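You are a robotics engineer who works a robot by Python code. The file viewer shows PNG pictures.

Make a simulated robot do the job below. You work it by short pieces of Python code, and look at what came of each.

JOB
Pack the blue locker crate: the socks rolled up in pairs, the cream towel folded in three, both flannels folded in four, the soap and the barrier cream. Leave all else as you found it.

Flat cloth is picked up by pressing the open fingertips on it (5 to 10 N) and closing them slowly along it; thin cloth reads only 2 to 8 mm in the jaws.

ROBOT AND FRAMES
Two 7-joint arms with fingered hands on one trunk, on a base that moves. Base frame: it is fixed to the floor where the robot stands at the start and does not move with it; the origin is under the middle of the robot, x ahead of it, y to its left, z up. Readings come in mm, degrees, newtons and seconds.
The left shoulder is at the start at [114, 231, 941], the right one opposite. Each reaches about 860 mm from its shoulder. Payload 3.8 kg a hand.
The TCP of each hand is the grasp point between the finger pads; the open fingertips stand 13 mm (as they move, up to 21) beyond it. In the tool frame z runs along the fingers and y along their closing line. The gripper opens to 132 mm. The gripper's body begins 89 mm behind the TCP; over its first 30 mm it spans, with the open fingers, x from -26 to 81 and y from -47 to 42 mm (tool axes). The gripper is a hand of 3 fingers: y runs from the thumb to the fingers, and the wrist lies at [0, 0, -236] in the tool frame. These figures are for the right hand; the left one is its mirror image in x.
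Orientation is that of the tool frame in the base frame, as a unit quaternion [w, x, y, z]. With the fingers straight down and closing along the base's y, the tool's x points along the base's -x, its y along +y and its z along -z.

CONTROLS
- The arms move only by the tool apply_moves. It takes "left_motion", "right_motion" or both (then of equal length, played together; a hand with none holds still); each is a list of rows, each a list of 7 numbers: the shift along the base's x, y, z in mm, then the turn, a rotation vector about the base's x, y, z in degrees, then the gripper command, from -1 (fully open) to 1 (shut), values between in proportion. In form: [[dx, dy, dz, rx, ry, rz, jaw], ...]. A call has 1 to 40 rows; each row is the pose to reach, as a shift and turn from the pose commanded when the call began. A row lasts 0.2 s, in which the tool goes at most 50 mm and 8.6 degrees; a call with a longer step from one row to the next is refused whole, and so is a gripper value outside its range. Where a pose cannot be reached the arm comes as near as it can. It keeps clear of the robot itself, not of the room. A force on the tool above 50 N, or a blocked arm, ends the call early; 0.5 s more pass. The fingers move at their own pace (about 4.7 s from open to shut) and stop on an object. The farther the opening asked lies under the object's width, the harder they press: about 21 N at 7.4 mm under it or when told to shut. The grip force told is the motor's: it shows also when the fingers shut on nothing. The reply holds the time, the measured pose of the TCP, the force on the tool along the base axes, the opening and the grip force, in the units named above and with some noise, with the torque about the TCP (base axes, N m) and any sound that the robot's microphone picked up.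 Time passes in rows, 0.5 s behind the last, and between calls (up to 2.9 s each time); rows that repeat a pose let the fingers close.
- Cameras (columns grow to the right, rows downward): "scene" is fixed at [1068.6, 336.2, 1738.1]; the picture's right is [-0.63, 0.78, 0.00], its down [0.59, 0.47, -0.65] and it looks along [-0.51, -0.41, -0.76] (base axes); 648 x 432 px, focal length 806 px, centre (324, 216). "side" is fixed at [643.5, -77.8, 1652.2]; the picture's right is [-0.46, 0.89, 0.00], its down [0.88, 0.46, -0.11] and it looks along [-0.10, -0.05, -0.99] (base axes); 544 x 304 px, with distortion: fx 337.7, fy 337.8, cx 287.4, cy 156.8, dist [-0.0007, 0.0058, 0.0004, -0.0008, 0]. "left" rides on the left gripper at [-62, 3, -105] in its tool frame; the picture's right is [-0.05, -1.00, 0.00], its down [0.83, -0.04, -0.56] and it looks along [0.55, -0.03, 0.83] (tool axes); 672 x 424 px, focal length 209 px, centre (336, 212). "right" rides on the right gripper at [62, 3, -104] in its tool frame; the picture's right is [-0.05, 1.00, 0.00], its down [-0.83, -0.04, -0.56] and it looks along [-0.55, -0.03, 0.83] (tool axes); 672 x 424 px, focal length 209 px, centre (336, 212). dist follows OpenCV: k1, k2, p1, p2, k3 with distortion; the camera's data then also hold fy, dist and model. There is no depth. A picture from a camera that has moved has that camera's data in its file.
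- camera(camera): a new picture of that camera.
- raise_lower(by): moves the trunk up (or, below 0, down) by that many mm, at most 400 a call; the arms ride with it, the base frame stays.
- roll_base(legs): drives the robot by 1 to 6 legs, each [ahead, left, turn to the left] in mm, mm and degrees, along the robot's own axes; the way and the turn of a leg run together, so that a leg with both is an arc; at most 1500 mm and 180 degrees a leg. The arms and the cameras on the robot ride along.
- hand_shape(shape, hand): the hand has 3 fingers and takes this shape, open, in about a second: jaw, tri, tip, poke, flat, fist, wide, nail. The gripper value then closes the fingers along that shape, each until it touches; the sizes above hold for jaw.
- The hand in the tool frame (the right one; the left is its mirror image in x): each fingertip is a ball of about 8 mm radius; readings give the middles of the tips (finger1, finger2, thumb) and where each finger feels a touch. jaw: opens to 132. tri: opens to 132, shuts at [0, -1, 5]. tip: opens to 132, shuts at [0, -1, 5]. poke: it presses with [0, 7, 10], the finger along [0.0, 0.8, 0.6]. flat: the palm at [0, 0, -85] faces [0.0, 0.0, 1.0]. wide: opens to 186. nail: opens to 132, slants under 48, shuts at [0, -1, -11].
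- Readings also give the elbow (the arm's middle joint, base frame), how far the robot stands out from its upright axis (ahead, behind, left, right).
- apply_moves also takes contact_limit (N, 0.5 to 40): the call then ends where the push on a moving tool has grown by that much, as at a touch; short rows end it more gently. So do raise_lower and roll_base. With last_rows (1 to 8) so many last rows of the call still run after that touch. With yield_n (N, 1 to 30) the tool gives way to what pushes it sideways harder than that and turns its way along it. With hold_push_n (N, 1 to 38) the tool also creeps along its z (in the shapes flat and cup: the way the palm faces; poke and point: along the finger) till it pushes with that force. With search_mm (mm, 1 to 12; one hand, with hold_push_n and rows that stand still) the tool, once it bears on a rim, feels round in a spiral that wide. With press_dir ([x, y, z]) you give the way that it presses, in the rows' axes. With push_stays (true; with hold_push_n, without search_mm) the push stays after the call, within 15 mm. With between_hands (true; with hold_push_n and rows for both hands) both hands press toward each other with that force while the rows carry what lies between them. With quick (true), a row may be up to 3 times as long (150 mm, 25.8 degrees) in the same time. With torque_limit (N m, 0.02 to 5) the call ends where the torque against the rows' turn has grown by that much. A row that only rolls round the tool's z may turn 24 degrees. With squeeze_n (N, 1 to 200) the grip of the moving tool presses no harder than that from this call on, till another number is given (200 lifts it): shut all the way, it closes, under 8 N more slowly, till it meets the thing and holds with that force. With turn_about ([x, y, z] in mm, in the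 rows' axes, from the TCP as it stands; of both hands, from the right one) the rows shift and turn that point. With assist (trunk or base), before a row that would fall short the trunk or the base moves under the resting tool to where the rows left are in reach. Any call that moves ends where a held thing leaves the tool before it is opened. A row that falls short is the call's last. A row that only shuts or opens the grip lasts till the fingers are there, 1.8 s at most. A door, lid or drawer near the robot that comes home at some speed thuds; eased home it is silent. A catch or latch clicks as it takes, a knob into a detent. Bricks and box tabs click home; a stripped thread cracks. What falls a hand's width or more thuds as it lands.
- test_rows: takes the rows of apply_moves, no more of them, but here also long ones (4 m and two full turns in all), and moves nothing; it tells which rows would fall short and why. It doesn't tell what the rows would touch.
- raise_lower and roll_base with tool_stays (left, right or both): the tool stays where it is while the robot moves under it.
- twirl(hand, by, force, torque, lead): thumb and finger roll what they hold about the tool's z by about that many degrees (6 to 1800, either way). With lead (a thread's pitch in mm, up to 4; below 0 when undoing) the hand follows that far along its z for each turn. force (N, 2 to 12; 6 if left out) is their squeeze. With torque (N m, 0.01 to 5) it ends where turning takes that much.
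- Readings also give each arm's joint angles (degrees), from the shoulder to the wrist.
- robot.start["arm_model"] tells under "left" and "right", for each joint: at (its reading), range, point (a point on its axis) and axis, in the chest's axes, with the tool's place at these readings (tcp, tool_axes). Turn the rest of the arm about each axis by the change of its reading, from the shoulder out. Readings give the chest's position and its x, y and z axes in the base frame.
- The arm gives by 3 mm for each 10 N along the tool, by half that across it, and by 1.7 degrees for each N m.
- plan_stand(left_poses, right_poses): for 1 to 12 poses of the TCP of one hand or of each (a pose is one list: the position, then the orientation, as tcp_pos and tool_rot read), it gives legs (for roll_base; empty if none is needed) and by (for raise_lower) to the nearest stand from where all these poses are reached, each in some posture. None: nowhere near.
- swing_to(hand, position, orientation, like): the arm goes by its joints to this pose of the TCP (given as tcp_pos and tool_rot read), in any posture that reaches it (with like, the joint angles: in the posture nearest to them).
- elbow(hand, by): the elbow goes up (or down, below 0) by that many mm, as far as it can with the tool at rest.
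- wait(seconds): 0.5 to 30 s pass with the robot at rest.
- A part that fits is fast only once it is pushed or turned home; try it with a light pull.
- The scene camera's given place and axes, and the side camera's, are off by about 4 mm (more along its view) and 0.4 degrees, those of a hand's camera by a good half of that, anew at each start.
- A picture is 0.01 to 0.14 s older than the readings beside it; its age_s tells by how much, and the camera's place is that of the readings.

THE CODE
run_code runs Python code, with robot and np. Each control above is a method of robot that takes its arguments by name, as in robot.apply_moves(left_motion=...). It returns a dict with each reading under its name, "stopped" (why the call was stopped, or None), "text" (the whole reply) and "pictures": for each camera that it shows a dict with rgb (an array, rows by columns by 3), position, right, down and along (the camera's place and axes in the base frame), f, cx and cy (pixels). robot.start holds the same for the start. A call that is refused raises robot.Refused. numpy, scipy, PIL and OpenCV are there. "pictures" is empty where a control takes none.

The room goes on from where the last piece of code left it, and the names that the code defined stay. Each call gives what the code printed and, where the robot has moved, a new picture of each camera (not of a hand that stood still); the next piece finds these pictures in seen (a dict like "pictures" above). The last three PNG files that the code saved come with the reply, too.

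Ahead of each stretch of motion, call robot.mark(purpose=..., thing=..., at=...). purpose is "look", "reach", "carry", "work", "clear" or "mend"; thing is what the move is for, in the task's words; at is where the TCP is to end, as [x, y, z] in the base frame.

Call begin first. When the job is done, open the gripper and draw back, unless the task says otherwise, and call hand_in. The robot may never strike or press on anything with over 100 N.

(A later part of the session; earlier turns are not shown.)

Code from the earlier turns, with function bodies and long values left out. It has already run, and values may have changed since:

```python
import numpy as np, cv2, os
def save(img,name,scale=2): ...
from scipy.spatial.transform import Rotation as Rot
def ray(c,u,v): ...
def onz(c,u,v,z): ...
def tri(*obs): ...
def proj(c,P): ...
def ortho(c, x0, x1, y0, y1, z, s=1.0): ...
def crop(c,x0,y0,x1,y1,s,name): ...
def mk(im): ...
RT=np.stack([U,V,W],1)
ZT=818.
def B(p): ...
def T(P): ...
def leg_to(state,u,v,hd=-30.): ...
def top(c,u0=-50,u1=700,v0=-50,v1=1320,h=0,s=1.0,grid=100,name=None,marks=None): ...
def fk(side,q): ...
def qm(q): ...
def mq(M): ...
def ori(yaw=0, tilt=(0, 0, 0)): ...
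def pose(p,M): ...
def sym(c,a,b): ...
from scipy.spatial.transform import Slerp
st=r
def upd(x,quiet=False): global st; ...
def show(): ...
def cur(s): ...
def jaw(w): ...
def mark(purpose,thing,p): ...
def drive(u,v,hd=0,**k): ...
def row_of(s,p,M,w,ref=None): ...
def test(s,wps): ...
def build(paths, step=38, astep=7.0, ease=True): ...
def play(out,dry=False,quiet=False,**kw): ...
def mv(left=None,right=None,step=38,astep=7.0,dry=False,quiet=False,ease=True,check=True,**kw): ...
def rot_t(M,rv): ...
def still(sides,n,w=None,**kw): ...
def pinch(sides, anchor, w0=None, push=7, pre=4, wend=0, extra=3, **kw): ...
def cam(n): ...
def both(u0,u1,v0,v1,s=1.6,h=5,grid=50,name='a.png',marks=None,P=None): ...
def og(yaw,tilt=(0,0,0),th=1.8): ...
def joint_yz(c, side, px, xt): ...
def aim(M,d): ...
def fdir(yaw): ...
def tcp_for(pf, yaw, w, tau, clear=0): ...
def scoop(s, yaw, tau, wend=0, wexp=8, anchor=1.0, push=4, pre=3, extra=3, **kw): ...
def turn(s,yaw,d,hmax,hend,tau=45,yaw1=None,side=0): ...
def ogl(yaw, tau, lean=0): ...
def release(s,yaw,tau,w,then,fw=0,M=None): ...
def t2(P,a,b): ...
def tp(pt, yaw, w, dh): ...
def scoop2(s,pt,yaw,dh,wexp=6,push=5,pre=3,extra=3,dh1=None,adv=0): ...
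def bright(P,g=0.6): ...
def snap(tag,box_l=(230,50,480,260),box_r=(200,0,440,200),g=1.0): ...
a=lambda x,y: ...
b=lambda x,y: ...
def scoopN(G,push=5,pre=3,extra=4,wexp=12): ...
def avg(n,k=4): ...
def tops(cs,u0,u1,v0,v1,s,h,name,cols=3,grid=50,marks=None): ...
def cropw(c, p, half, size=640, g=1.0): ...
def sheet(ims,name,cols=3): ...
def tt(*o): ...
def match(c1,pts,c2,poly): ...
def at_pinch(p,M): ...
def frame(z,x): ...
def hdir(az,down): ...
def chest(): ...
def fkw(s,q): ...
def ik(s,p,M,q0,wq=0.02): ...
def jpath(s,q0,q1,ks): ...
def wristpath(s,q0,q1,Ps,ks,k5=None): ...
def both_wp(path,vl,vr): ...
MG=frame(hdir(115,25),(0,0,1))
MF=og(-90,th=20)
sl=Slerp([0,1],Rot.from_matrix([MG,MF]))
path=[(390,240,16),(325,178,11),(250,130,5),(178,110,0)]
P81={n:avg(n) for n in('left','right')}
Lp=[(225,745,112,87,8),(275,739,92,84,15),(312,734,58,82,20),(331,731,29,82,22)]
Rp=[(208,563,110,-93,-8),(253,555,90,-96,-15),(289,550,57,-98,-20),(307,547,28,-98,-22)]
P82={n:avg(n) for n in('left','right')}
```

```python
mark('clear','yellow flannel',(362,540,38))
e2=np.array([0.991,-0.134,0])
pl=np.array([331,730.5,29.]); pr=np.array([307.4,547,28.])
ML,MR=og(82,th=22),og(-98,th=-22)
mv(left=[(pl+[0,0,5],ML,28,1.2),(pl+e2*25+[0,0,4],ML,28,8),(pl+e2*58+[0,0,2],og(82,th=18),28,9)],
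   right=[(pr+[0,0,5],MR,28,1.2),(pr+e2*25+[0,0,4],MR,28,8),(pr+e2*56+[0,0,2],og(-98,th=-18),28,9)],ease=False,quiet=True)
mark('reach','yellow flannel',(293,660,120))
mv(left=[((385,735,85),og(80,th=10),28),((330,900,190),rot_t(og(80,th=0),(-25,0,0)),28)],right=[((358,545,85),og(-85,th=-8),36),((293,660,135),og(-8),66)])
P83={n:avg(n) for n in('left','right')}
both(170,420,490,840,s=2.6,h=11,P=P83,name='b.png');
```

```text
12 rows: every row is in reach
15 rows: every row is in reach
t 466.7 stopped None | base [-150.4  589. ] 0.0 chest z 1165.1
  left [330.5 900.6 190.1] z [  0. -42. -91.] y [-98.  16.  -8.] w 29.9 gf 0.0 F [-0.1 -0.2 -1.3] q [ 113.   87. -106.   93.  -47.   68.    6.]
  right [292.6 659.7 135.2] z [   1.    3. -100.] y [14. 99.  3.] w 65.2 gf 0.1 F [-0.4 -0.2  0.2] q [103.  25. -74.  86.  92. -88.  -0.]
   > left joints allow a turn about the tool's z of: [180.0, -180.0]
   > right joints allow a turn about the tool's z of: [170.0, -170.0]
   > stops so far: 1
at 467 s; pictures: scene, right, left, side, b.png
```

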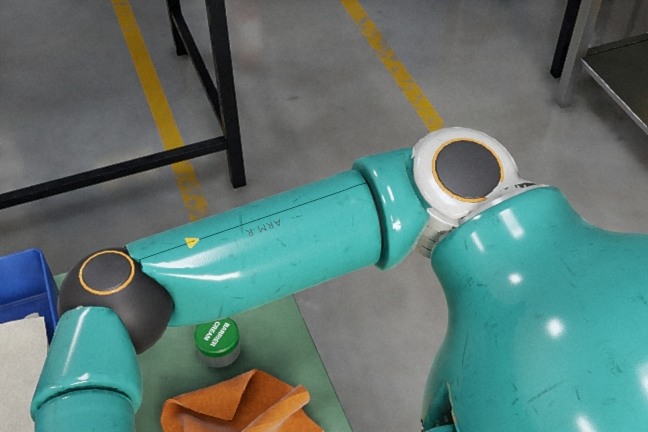

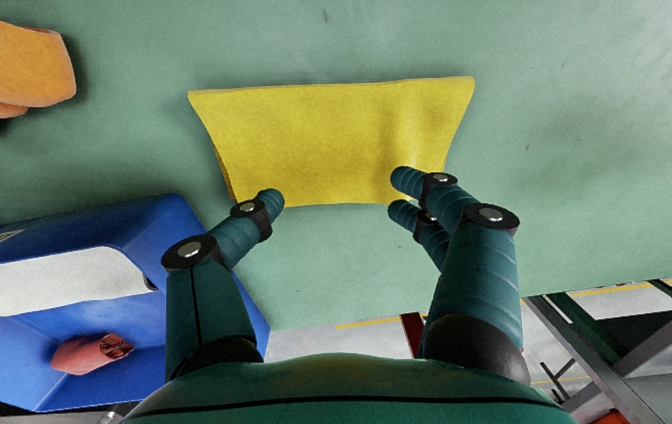

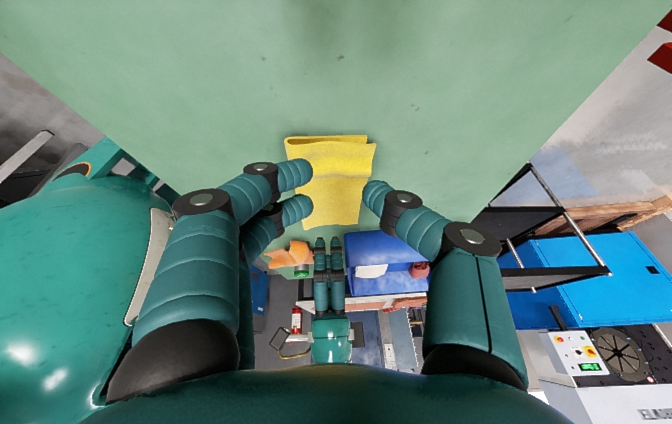

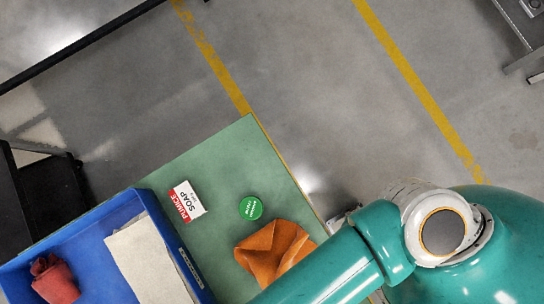

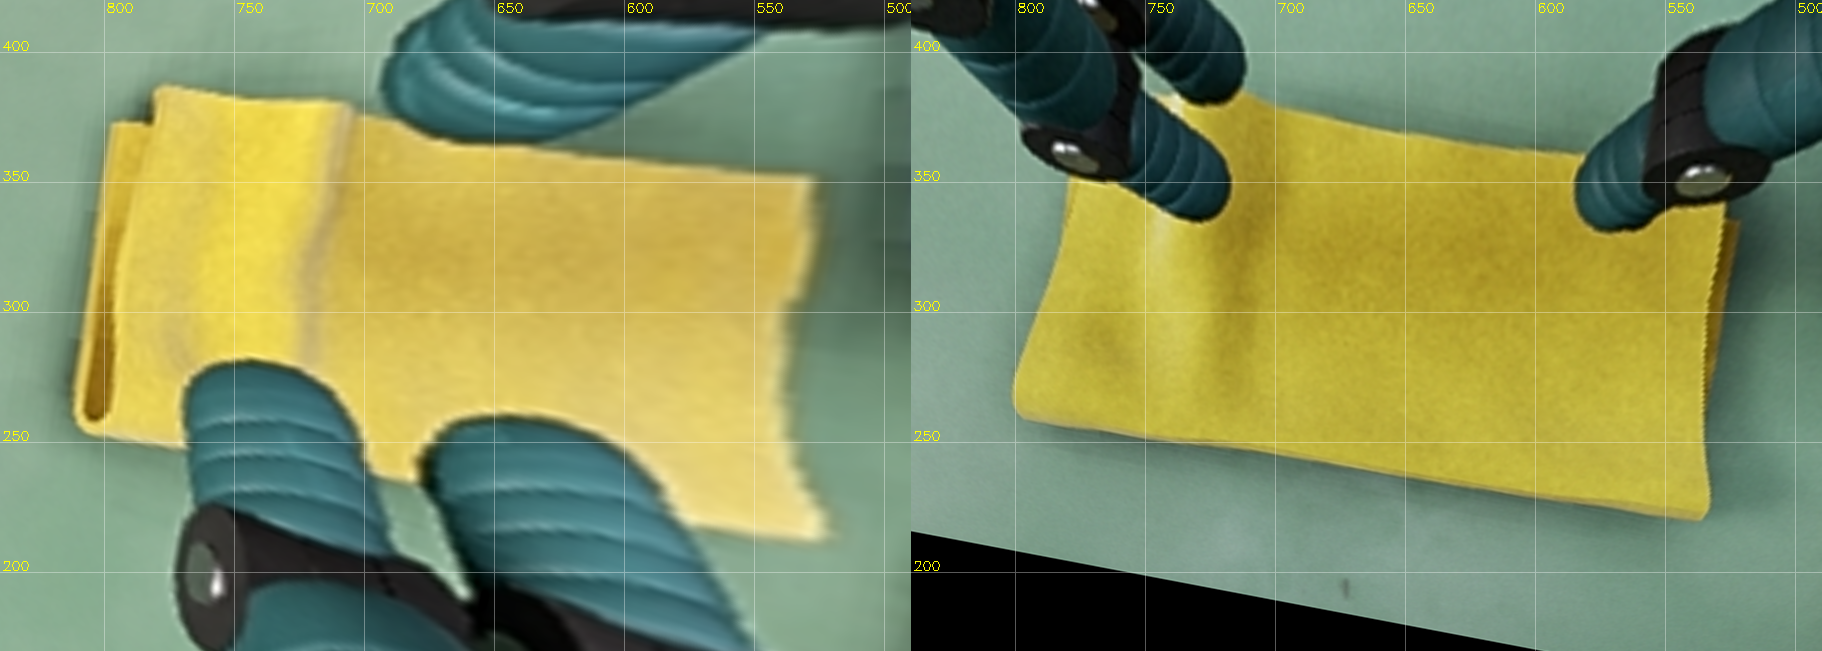

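```python
mark('reach','yellow flannel',(304,667,23))
mv(right=[((303,666,60),og(-8),64),((304,667,28),og(-8),64,14)],step=28,quiet=True)
pinch(['right'],{'right':0},push=8,extra=3)
print(st['right_fingertips'])
P84={n:avg(n) for n in('left','right')}
both(170,420,490,840,s=2.6,h=11,P=P84,name='b.png');
```

```text
7 rows: every row is in reach
t 476.3 stopped None | base [-150.4  589. ] 0.0 chest z 1165.1
  left [330.2 900.2 190.3] z [  0. -42. -91.] y [-98.  16.  -8.] w 29.9 gf 0.1 F [-0.1 -0.3 -1.2] q [ 113.   86. -106.   92.  -47.   68.    6.]
  right [304.  667.7  20.5] z [   1.    3. -100.] y [14. 99.  3.] w 10.1 gf 21.3 F [-0.   0.1  8.3] q [ 94.  19. -81.  78.  84. -79.  -4.]
   > right joints allow a turn about the tool's z of: [180.0, -160.0]
   > stops so far: 1
[[11.2, -1.4, 3.9], [-12.1, 0.4, 4.1], [0.8, -23.8, 2.6]]
at 476 s; pictures: scene, right, side, b.png
```

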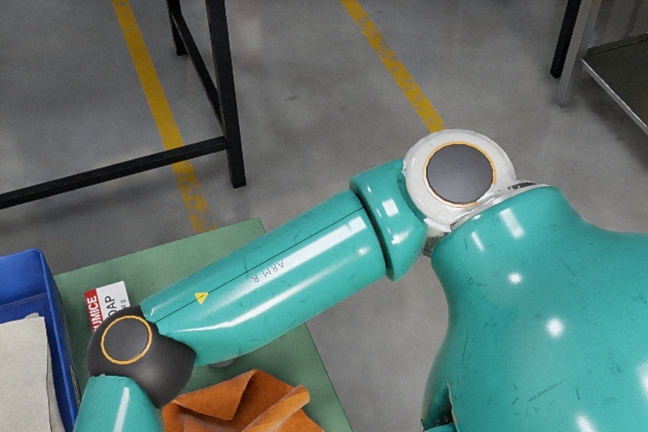

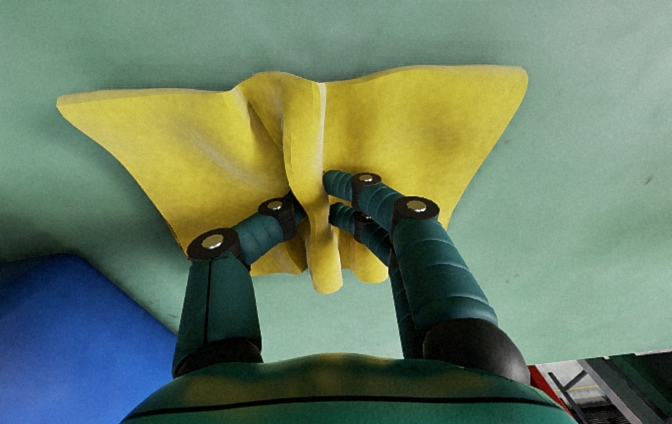

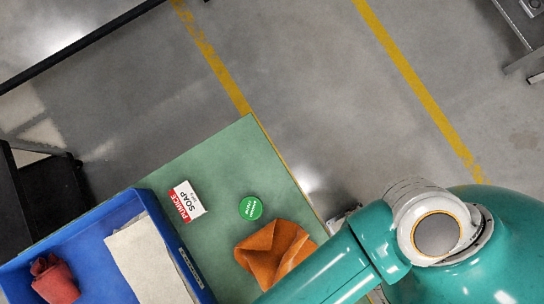

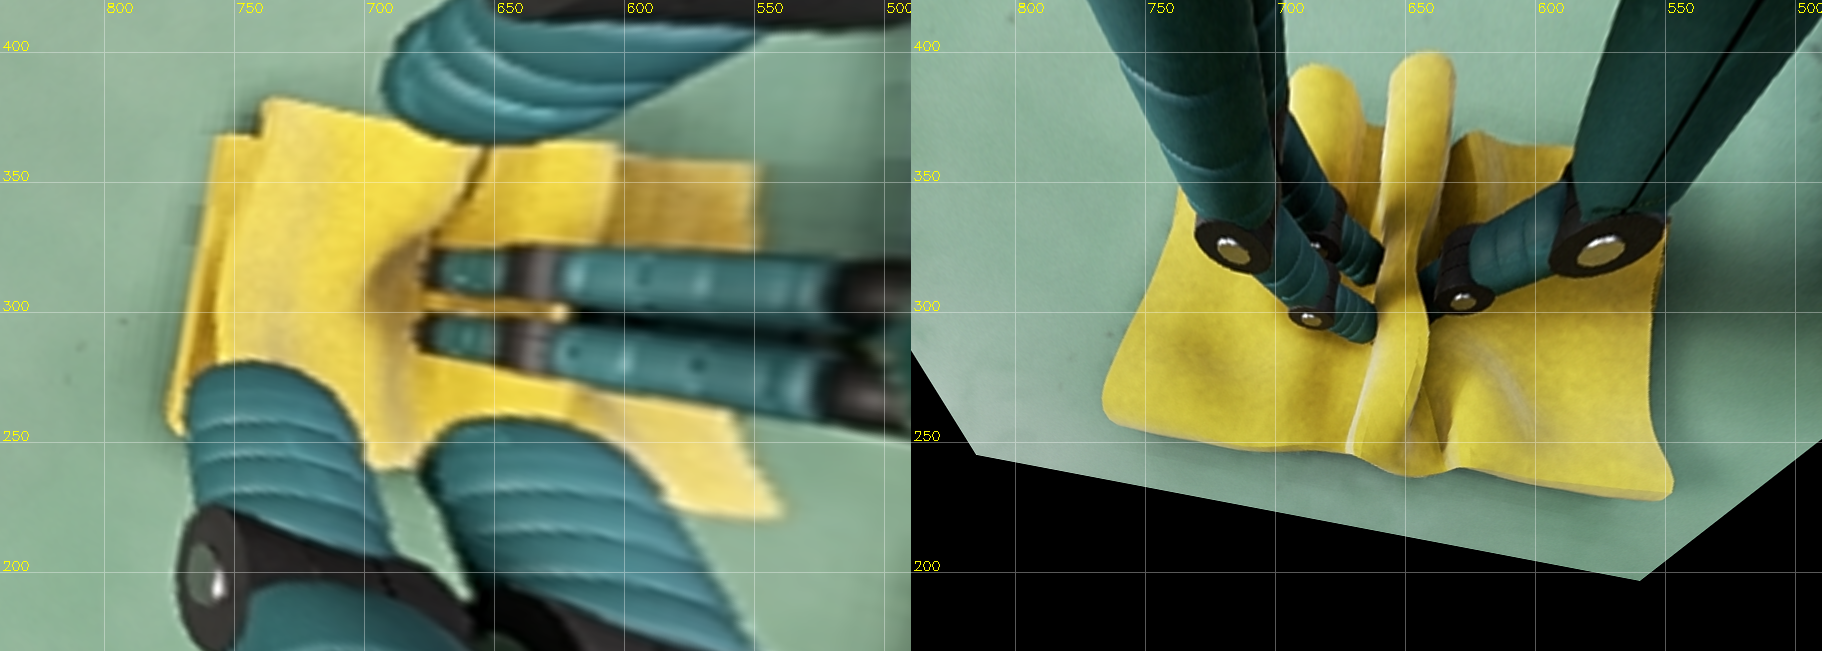

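```python
mark('carry','yellow flannel',(345,600,235))
mv(right=[((304,666,70),og(-8),0,14),((308,660,150),og(-6),0,20),((345,600,235),og(0),0,22)])
print(st['right_fingertips'])
P85=snap('a.png',box_l=(230,100,450,330),box_r=(200,0,470,300),g=0.8)
```

```text
14 rows: every row is in reach
t 479.6 stopped None | base [-150.4  589. ] 0.0 chest z 1165.2
  left [330.6 900.3 190.1] z [  0. -42. -91.] y [-98.  16.  -8.] w 29.9 gf 0.1 F [-0.2 -0.2 -1. ] q [ 113.   86. -106.   92.  -47.   68.    6.]
  right [345.  599.5 231.6] z [  -0.    3. -100.] y [  0. 100.   3.] w 9.6 gf 21.1 F [-0.3 -0.2 -0.2] q [108.  33. -67.  78.  98. -97. -21.]
   > right joints allow a turn about the tool's z of: [220.0, -150.0]
   > stops so far: 1
[[11.2, -1.4, 3.9], [-12.1, 0.4, 4.1], [-0.2, -21.0, 2.1]]
at 480 s; pictures: scene, right, side, a.png
```

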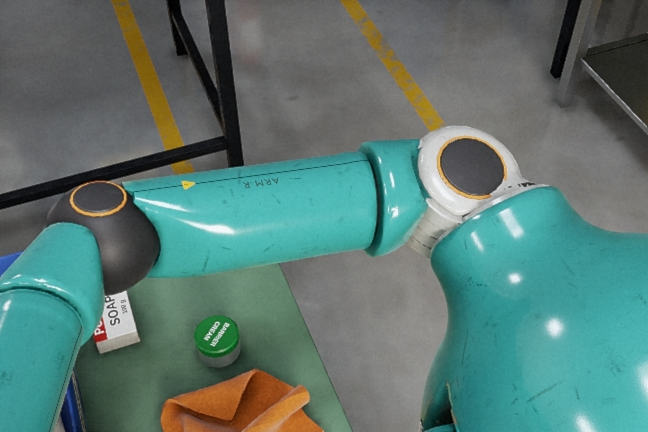

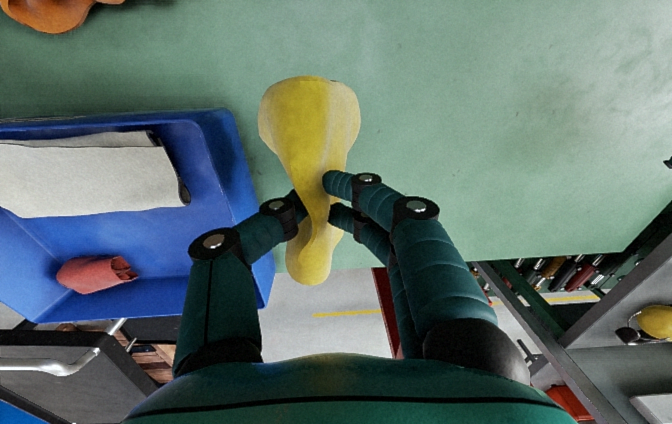

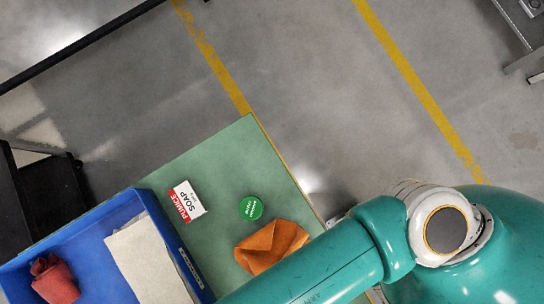

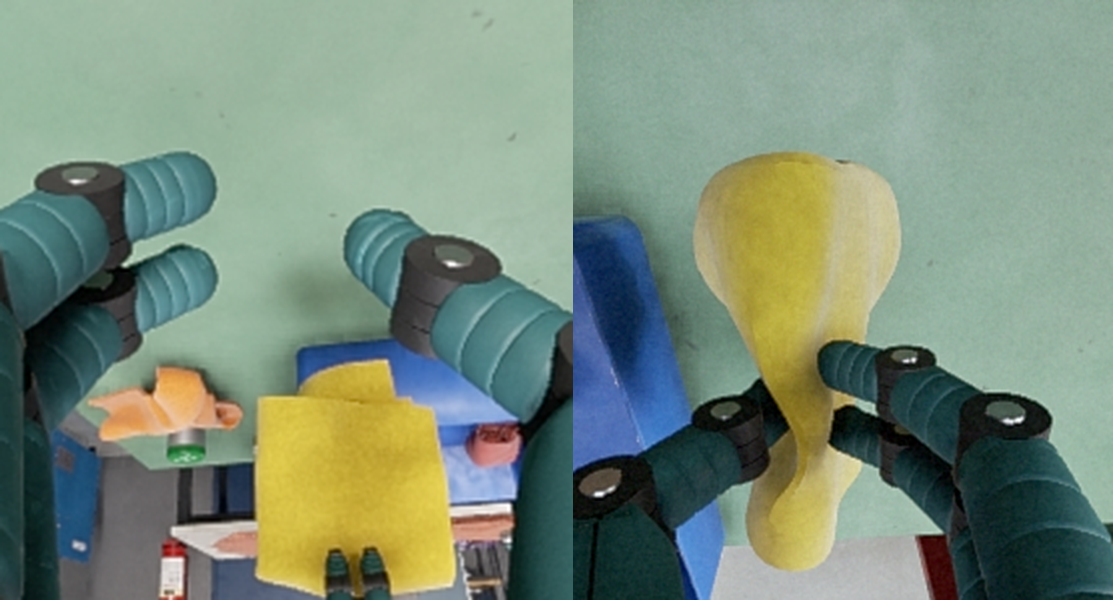

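```python
P85={n:avg(n,4) for n in('left','right')}
sheet([cropw(P85['left'],(345,590,170),110,900),cropw(P85['right'],(335,590,190),80,900,g=0.8)],'a.png',cols=2)
cl=P85['left']; print(T(cl['position']))
for p in [(329,252),(378,252),(396,256),(379,238),(347,247),(388,253),(328,322),(404,324)]:
    o,d=ray(cl,*p); o=T(o); d=RT.T@d
    print(p,[np.round(o+d*(v-o[1])/d[1]) for v in (615,590,565)])
```

```text
[338.3 999.7 260. ]
(329, 252) [array([288., 615., 113.]), array([285., 590., 103.]), array([281., 565.,  94.])]
(378, 252) [array([382., 615., 122.]), array([384., 590., 113.]), array([387., 565., 104.])]
(396, 256) [array([413., 615., 133.]), array([418., 590., 125.]), array([423., 565., 116.])]
(379, 238) [array([388., 615.,  94.]), array([391., 590.,  83.]), array([395., 565.,  72.])]
(347, 247) [array([324., 615., 106.]), array([323., 590.,  96.]), array([322., 565.,  86.])]
(388, 253) [array([400., 615., 126.]), array([404., 590., 117.]), array([408., 565., 108.])]
(328, 322) [array([282., 615., 234.]), array([278., 590., 232.]), array([274., 565., 230.])]
(404, 324) [array([403., 615., 244.]), array([407., 590., 243.]), array([411., 565., 242.])]
at 482 s; pictures: a.png
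```

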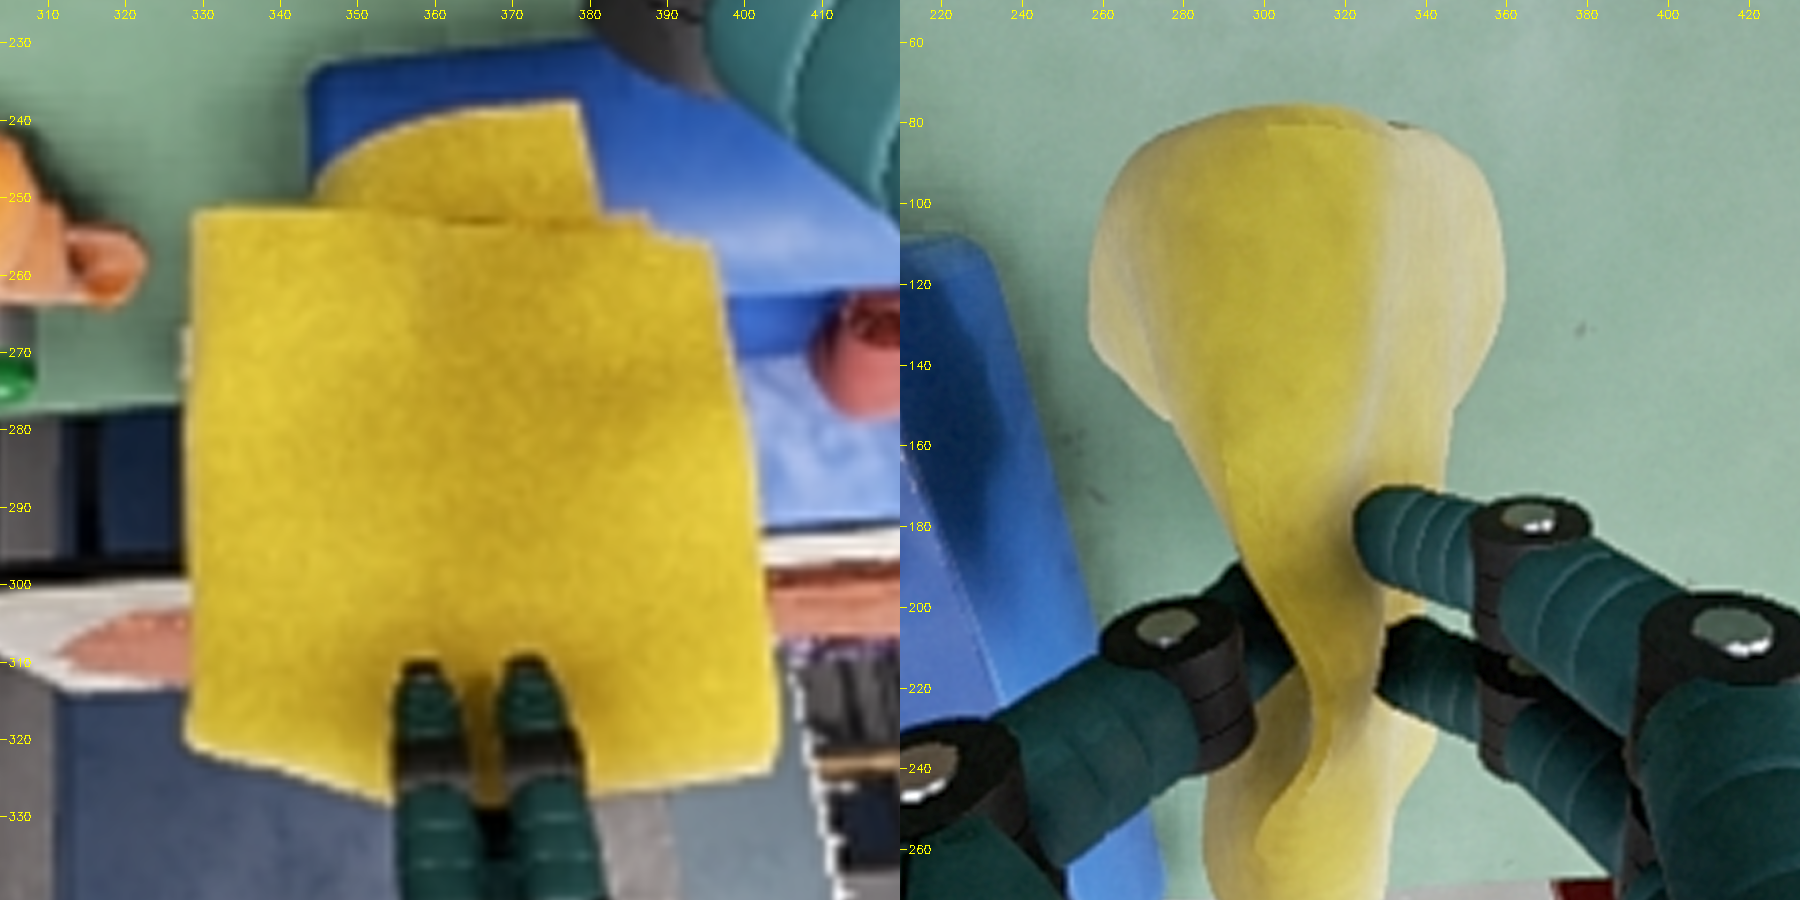

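```python
mark('carry','yellow flannel',(395,245,54))
W=[((385,470,250),og(0,th=12),0),((395,345,225),og(0,th=32),0),((395,322,165),og(0,th=40),0)]
W2=[((395,287,124),og(0,th=42),0),((395,260,88),og(0,th=43),0),((395,245,55),og(0,th=44),0),((395,250,64),og(0,th=44),34),((395,205,80),og(0,th=38),34),((380,200,150),og(0,th=25),34)]
mv(right=W+W2,dry=True)
mv(right=W,left=[((330,800,215),rot_t(og(80),(-35,0,0)),28),((345,680,225),rot_t(og(85),(-45,0,0)),28),((360,600,215),rot_t(og(90),(-50,0,0)),28)],step=28)
P86={n:avg(n,2) for n in('left','right','side','scene')}
sheet([cropw(P86['left'],(395,345,100),130,640),cropw(P86['right'],(395,345,110),110,640,g=0.8),cropw(P86['scene'],(395,345,110),140,640,g=0.8)],'a.png',cols=3)
```

```text
17 rows: every row is in reach
14 rows: every row is in reach
t 485.2 stopped None | base [-150.4  589. ] 0.0 chest z 1165.0
  left [360.4 600.  215. ] z [ -3. -77. -64.] y [-100.    2.    2.] w 29.9 gf 0.1 F [ 0.1 -0.4 -0.9] q [110.  59. -99.  91. -25.  42.  22.]
  right [394.9 322.  164.8] z [  0.  64. -77.] y [-0. 77. 64.] w 8.4 gf 20.8 F [-0.6 -0.4 -0.6] q [ 71.  69. -48.  73. 122. -82. -74.]
   > left joints allow a turn about the tool's z of: [220.0, -190.0]
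   > right joints allow a turn about the tool's z of: [260.0, -100.0]
   > stops so far: 1
at 486 s; pictures: scene, right, left, side, a.png
```

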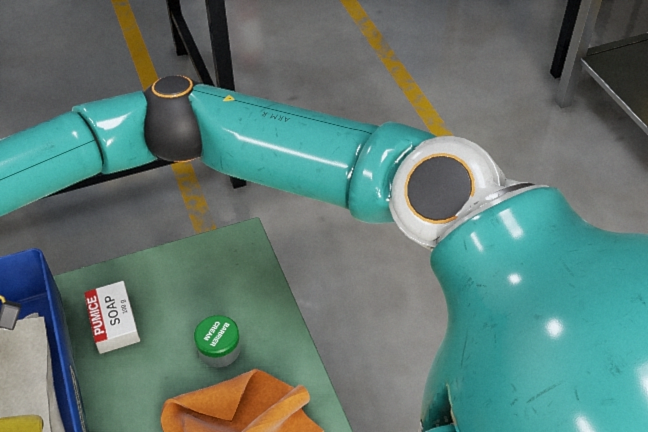

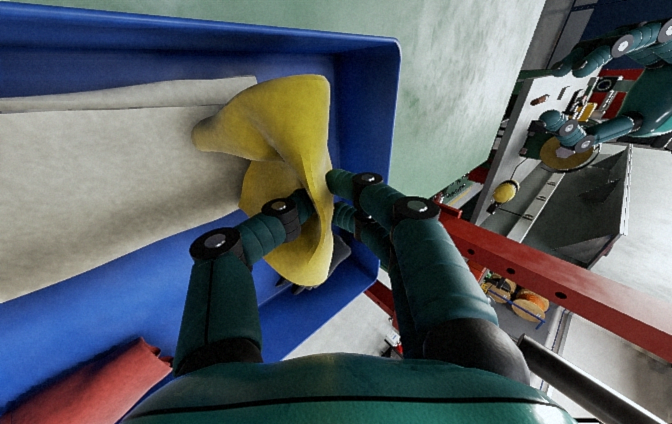

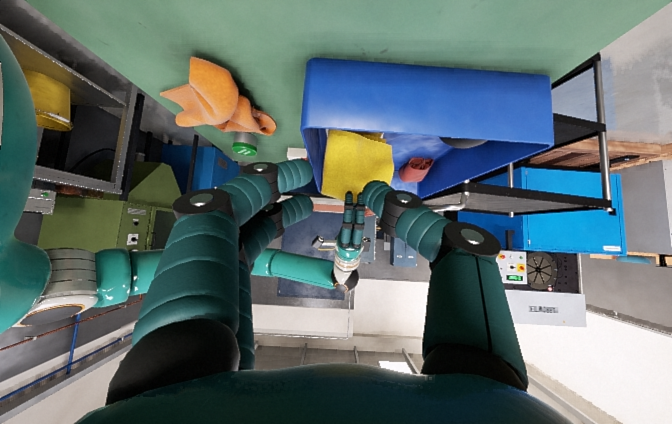

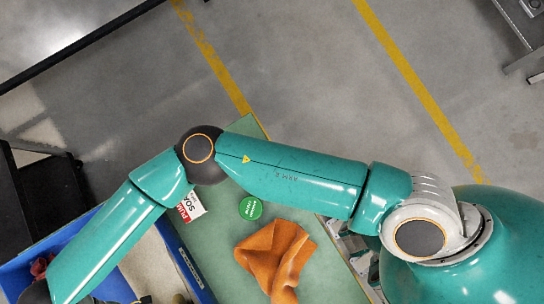

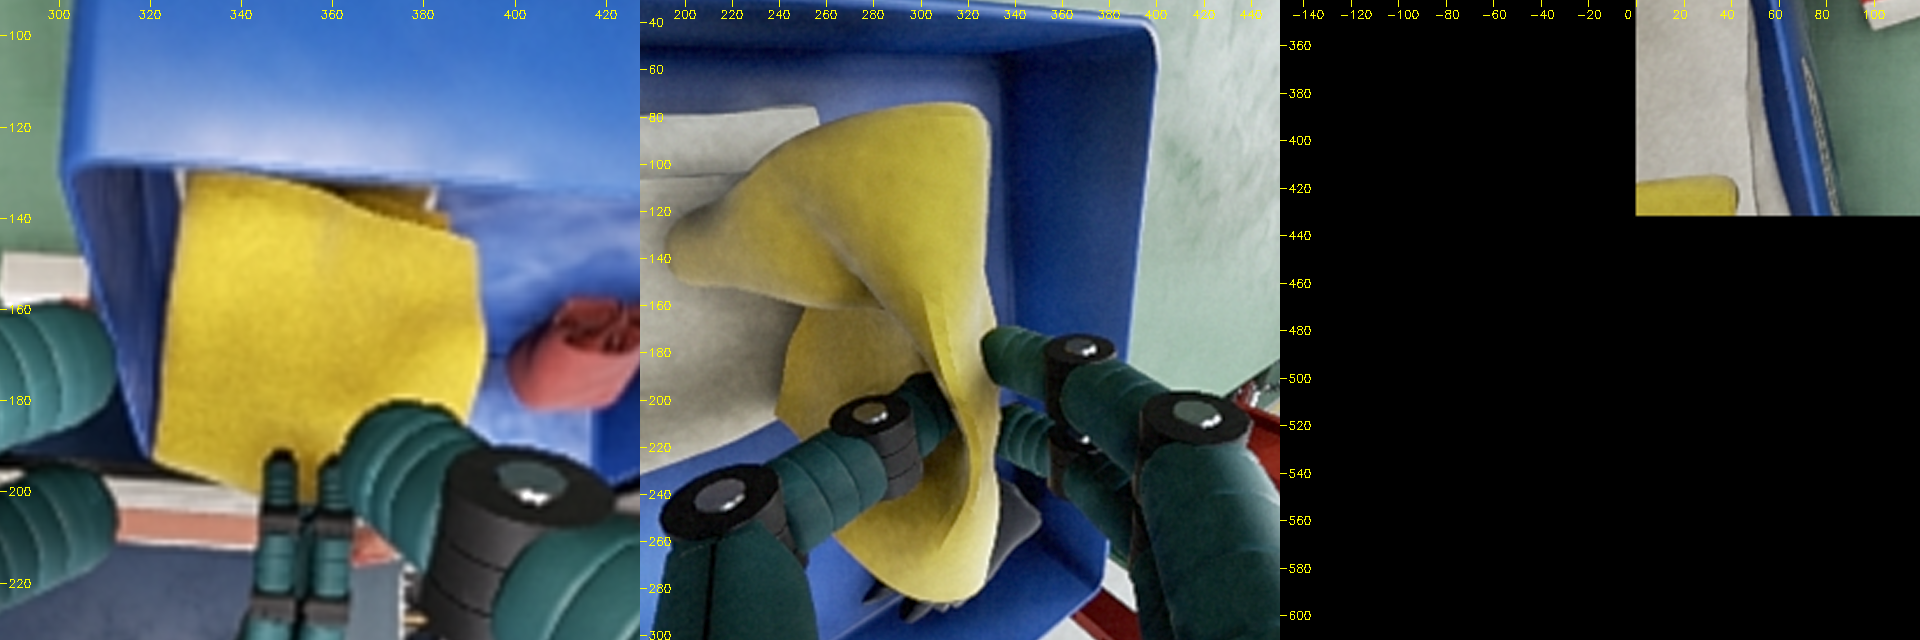

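```python
cr,cs,cd,cl=P86['right'],P86['scene'],P86['side'],P86['left']
for pr_ in [(193,132),(194,147),(205,121)]:
    print(pr_,tt((cr,*pr_),(cs,41,417)))
crop(cd,110,270,220,304,10,'a.png'); crop(cs,0,390,100,432,10,'b.png')
for p in [(193,135),(238,205),(250,161),(280,160),(325,78),(250,87)]:
    print(p,[np.round(T(onz(cr,*p,ZT+h))) for h in (30,60,90,150)])
```

```text
(193, 132) (array([349.2, 274.6,  71.9]), [11.9, 11.9])
(194, 147) (array([353.7, 272.7,  72.2]), [16.4, 16.4])
(205, 121) (array([344.8, 281.9,  82.6]), [9.4, 9.4])
(193, 135) [array([370., 279.,  30.]), array([365., 275.,  60.]), array([360., 272.,  90.]), array([349., 266., 150.])]
(238, 205) [array([445., 293.,  30.]), array([430., 288.,  60.]), array([414., 283.,  90.]), array([382., 272., 150.])]
(250, 161) [array([404., 318.,  30.]), array([394., 309.,  60.]), array([384., 301.,  90.]), array([364., 284., 150.])]
(280, 160) [array([411., 350.,  30.]), array([400., 337.,  60.]), array([389., 324.,  90.]), array([367., 298., 150.])]
(325, 78) [array([338., 420.,  30.]), array([337., 397.,  60.]), array([336., 375.,  90.]), array([335., 329., 150.])]
(250, 87) [array([340., 336.,  30.]), array([339., 325.,  60.]), array([338., 314.,  90.]), array([336., 292., 150.])]
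at 486 s; pictures: a.png, b.png
```

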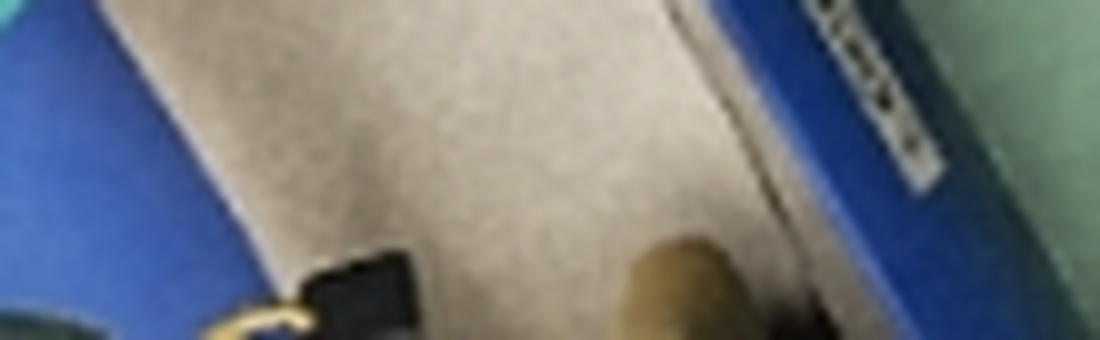

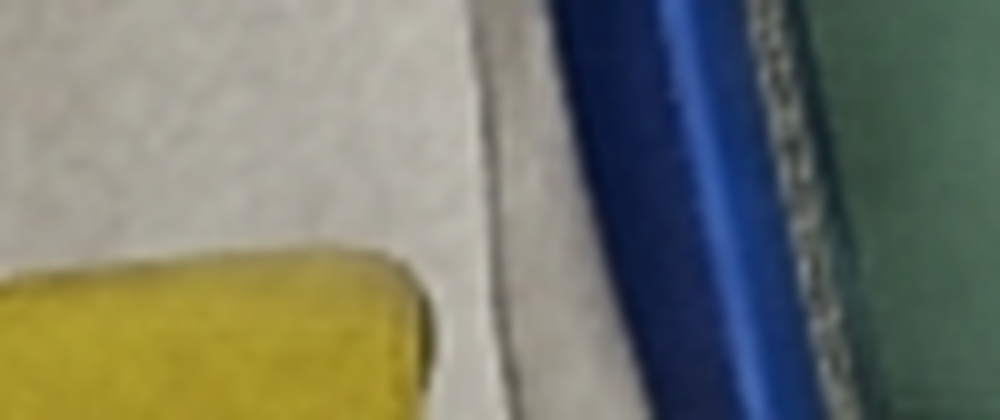

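```python
mark('carry','yellow flannel',(395,228,44))
W=[((395,270,200),og(0,th=10),0),((395,175,200),og(0,th=-22),0),((395,142,170),og(0,th=-38),0),((395,142,138),og(0,th=-40),0,14),((395,182,118),og(0,th=-42),0,14),((395,212,83),og(0,th=-43),0,14),((395,229,45),og(0,th=-44),0,12)]
mv(right=W,step=26)
P87={n:avg(n,2) for n in('left','right','side','scene')}
sheet([cropw(P87['side'],(395,160,40),130,640),cropw(P87['right'],(395,170,40),110,640,g=0.8),cropw(P87['scene'],(395,170,40),140,640,g=0.8)],'a.png',cols=3)
```

```text
25 rows: every row is in reach
t 491.0 stopped None | base [-150.4  589. ] 0.0 chest z 1165.2
  left [360.4 599.8 215.4] z [ -3. -77. -64.] y [-100.    2.    2.] w 29.9 gf 0.1 F [-0.1 -0.4 -1.1] q [110.  59. -99.  91. -25.  43.  22.]
  right [394.6 229.1  45.4] z [ -1. -69. -72.] y [ -0.  72. -69.] w 9.0 gf 20.8 F [0.1 0.3 0.9] q [  85.   49.  -83.   77.   58. -104.  -43.]
   > right joints allow a turn about the tool's z of: [220.0, -130.0]
   > stops so far: 1
at 491 s; pictures: scene, right, side, a.png
```

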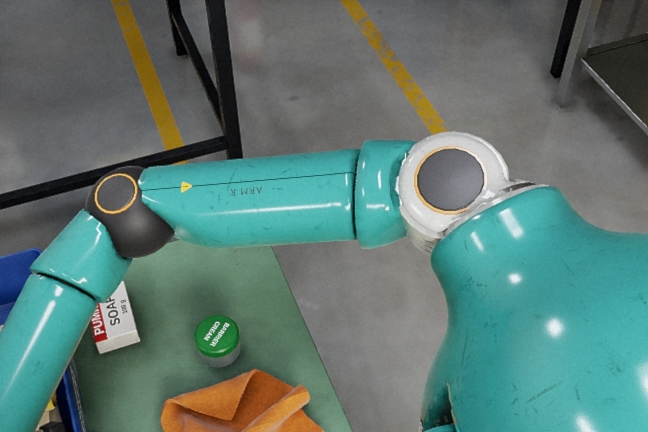

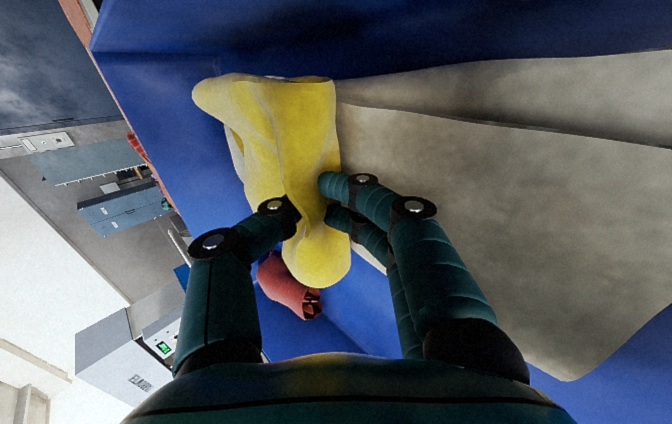

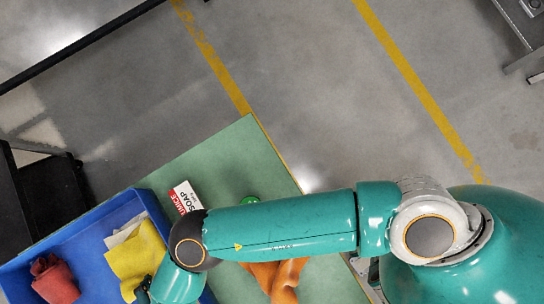

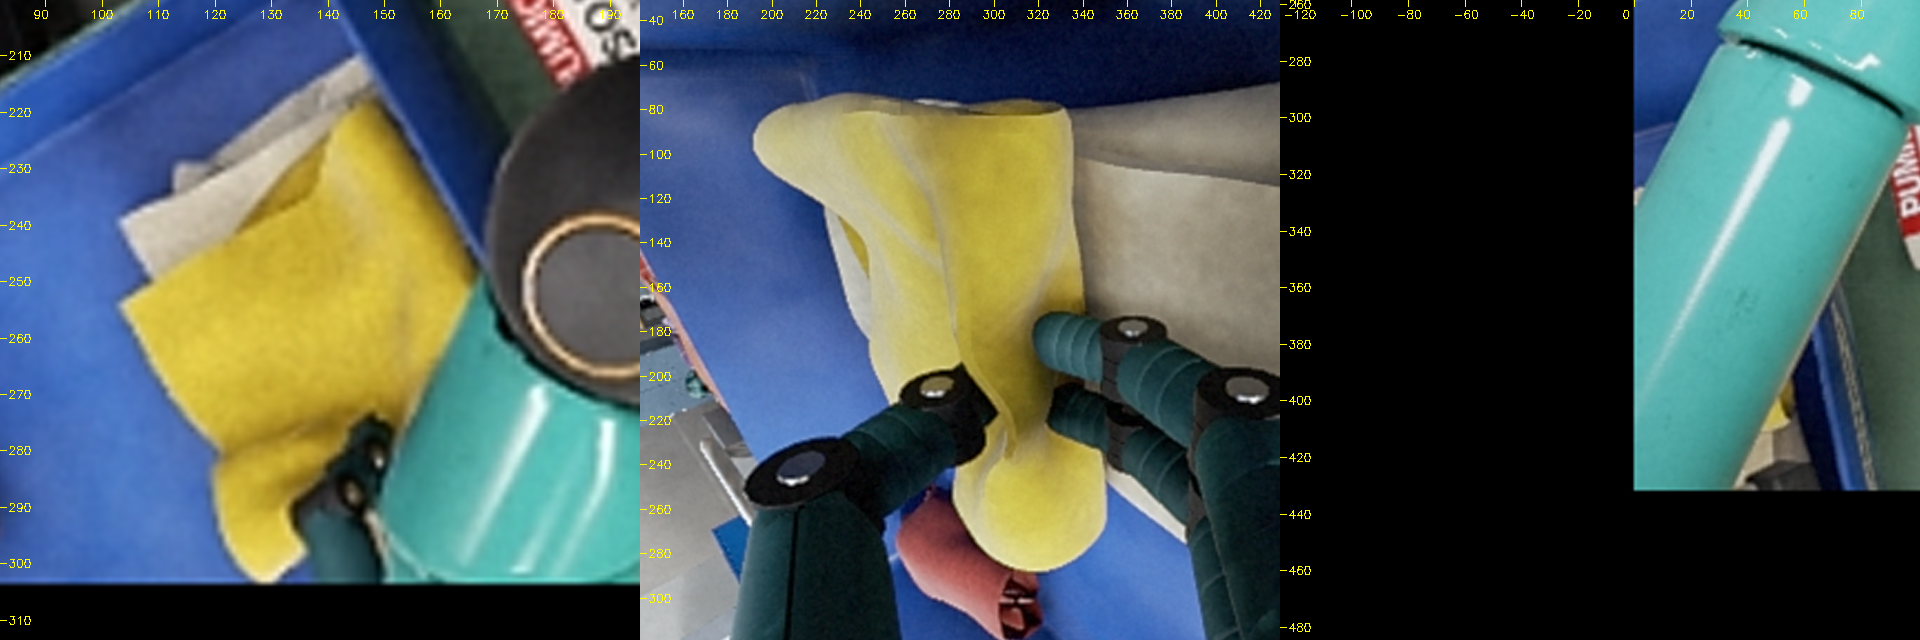

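```python
mark('clear','yellow flannel',(385,250,170))
mv(right=[((395,230,65),og(0,th=-43),36,3.6),((395,268,76),og(0,th=-38),36,12),((392,272,125),og(0,th=-25),36,20),((385,235,175),og(0,th=-8),36,24)],ease=False)
P88={n:avg(n,3) for n in('left','right','side','scene')}
sheet([cropw(P88['side'],(395,160,40),130,640),cropw(P88['right'],(395,170,40),120,640,g=0.8),cropw(P88['left'],(395,170,40),140,640,g=0.8)],'a.png',cols=3)
tops([P88['side'],P88['right']],290,520,30,380,2.6,40,'b.png',cols=2)
```

```text
14 rows: every row is in reach
t 494.2 stopped None | base [-150.4  589. ] 0.0 chest z 1165.3
  left [360.4 599.6 215. ] z [ -3. -77. -64.] y [-100.    2.    2.] w 29.9 gf 0.0 F [ 0.  -0.1 -1. ] q [110.  59. -99.  91. -24.  43.  22.]
  right [385.7 234.9 174.4] z [  1. -14. -99.] y [ -0.  99. -14.] w 35.4 gf 0.1 F [-0.2 -0.   0.4] q [  86.   69.  -61.   84.   86. -100.  -57.]
   > right joints allow a turn about the tool's z of: [230.0, -110.0]
   > stops so far: 1
at 494 s; pictures: scene, right, side, a.png, b.png
```

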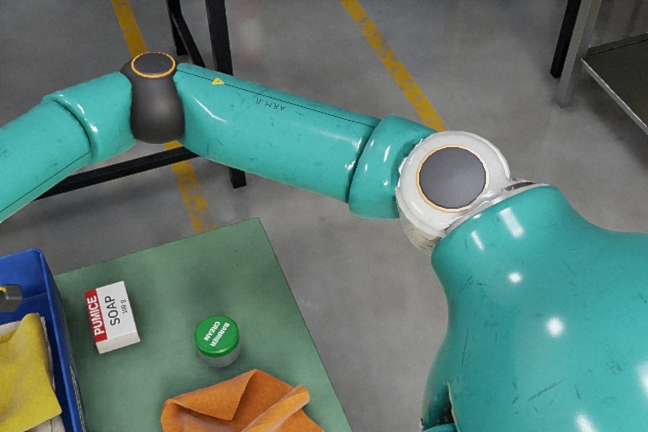

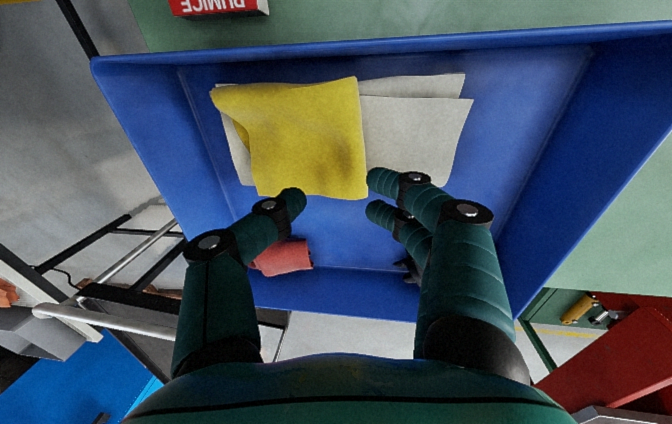

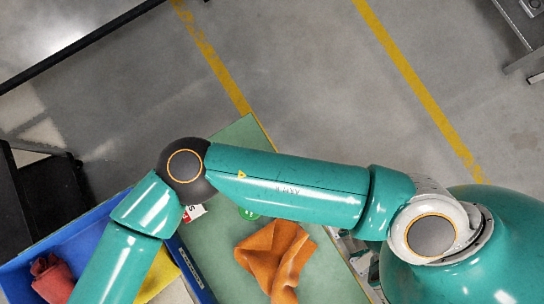

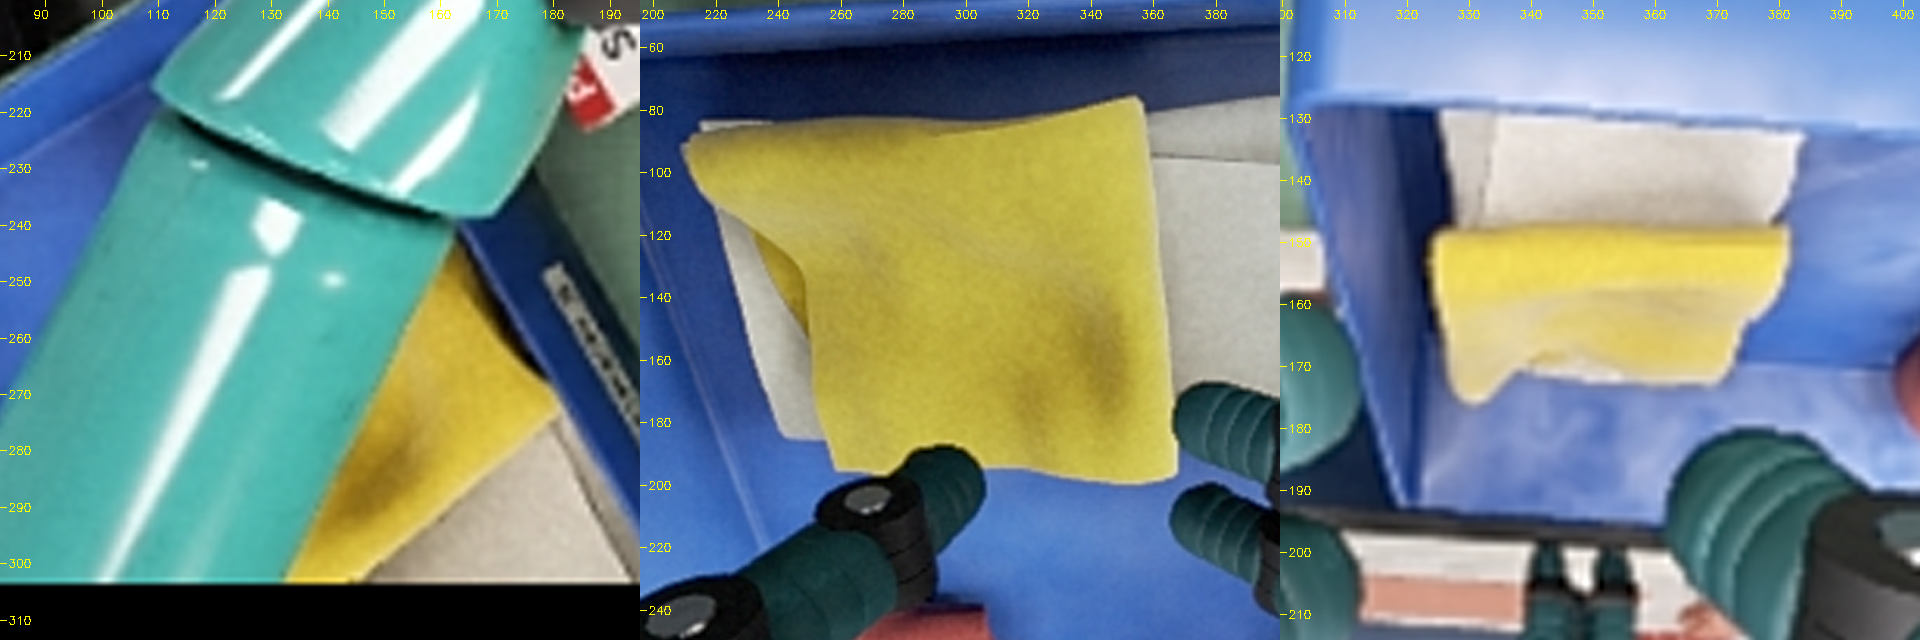

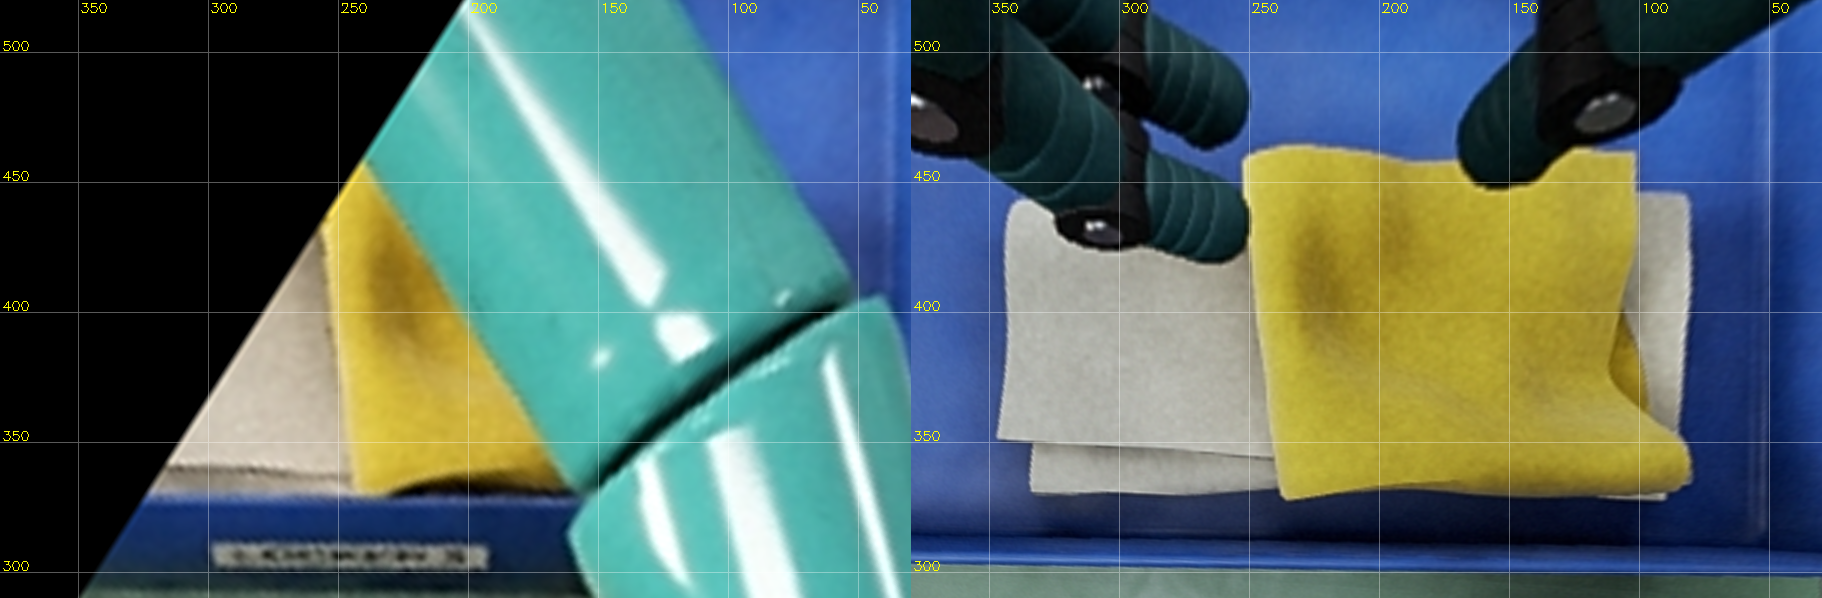

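```python
cr,cs,cl=P88['right'],P88['scene'],P88['left']
sheet([cropw(cs,(370,150,40),110,900,g=0.8),cropw(cr,(380,150,40),100,900,g=0.9)],'a.png',cols=2)
```

```text
at 494 s; pictures: a.png
```

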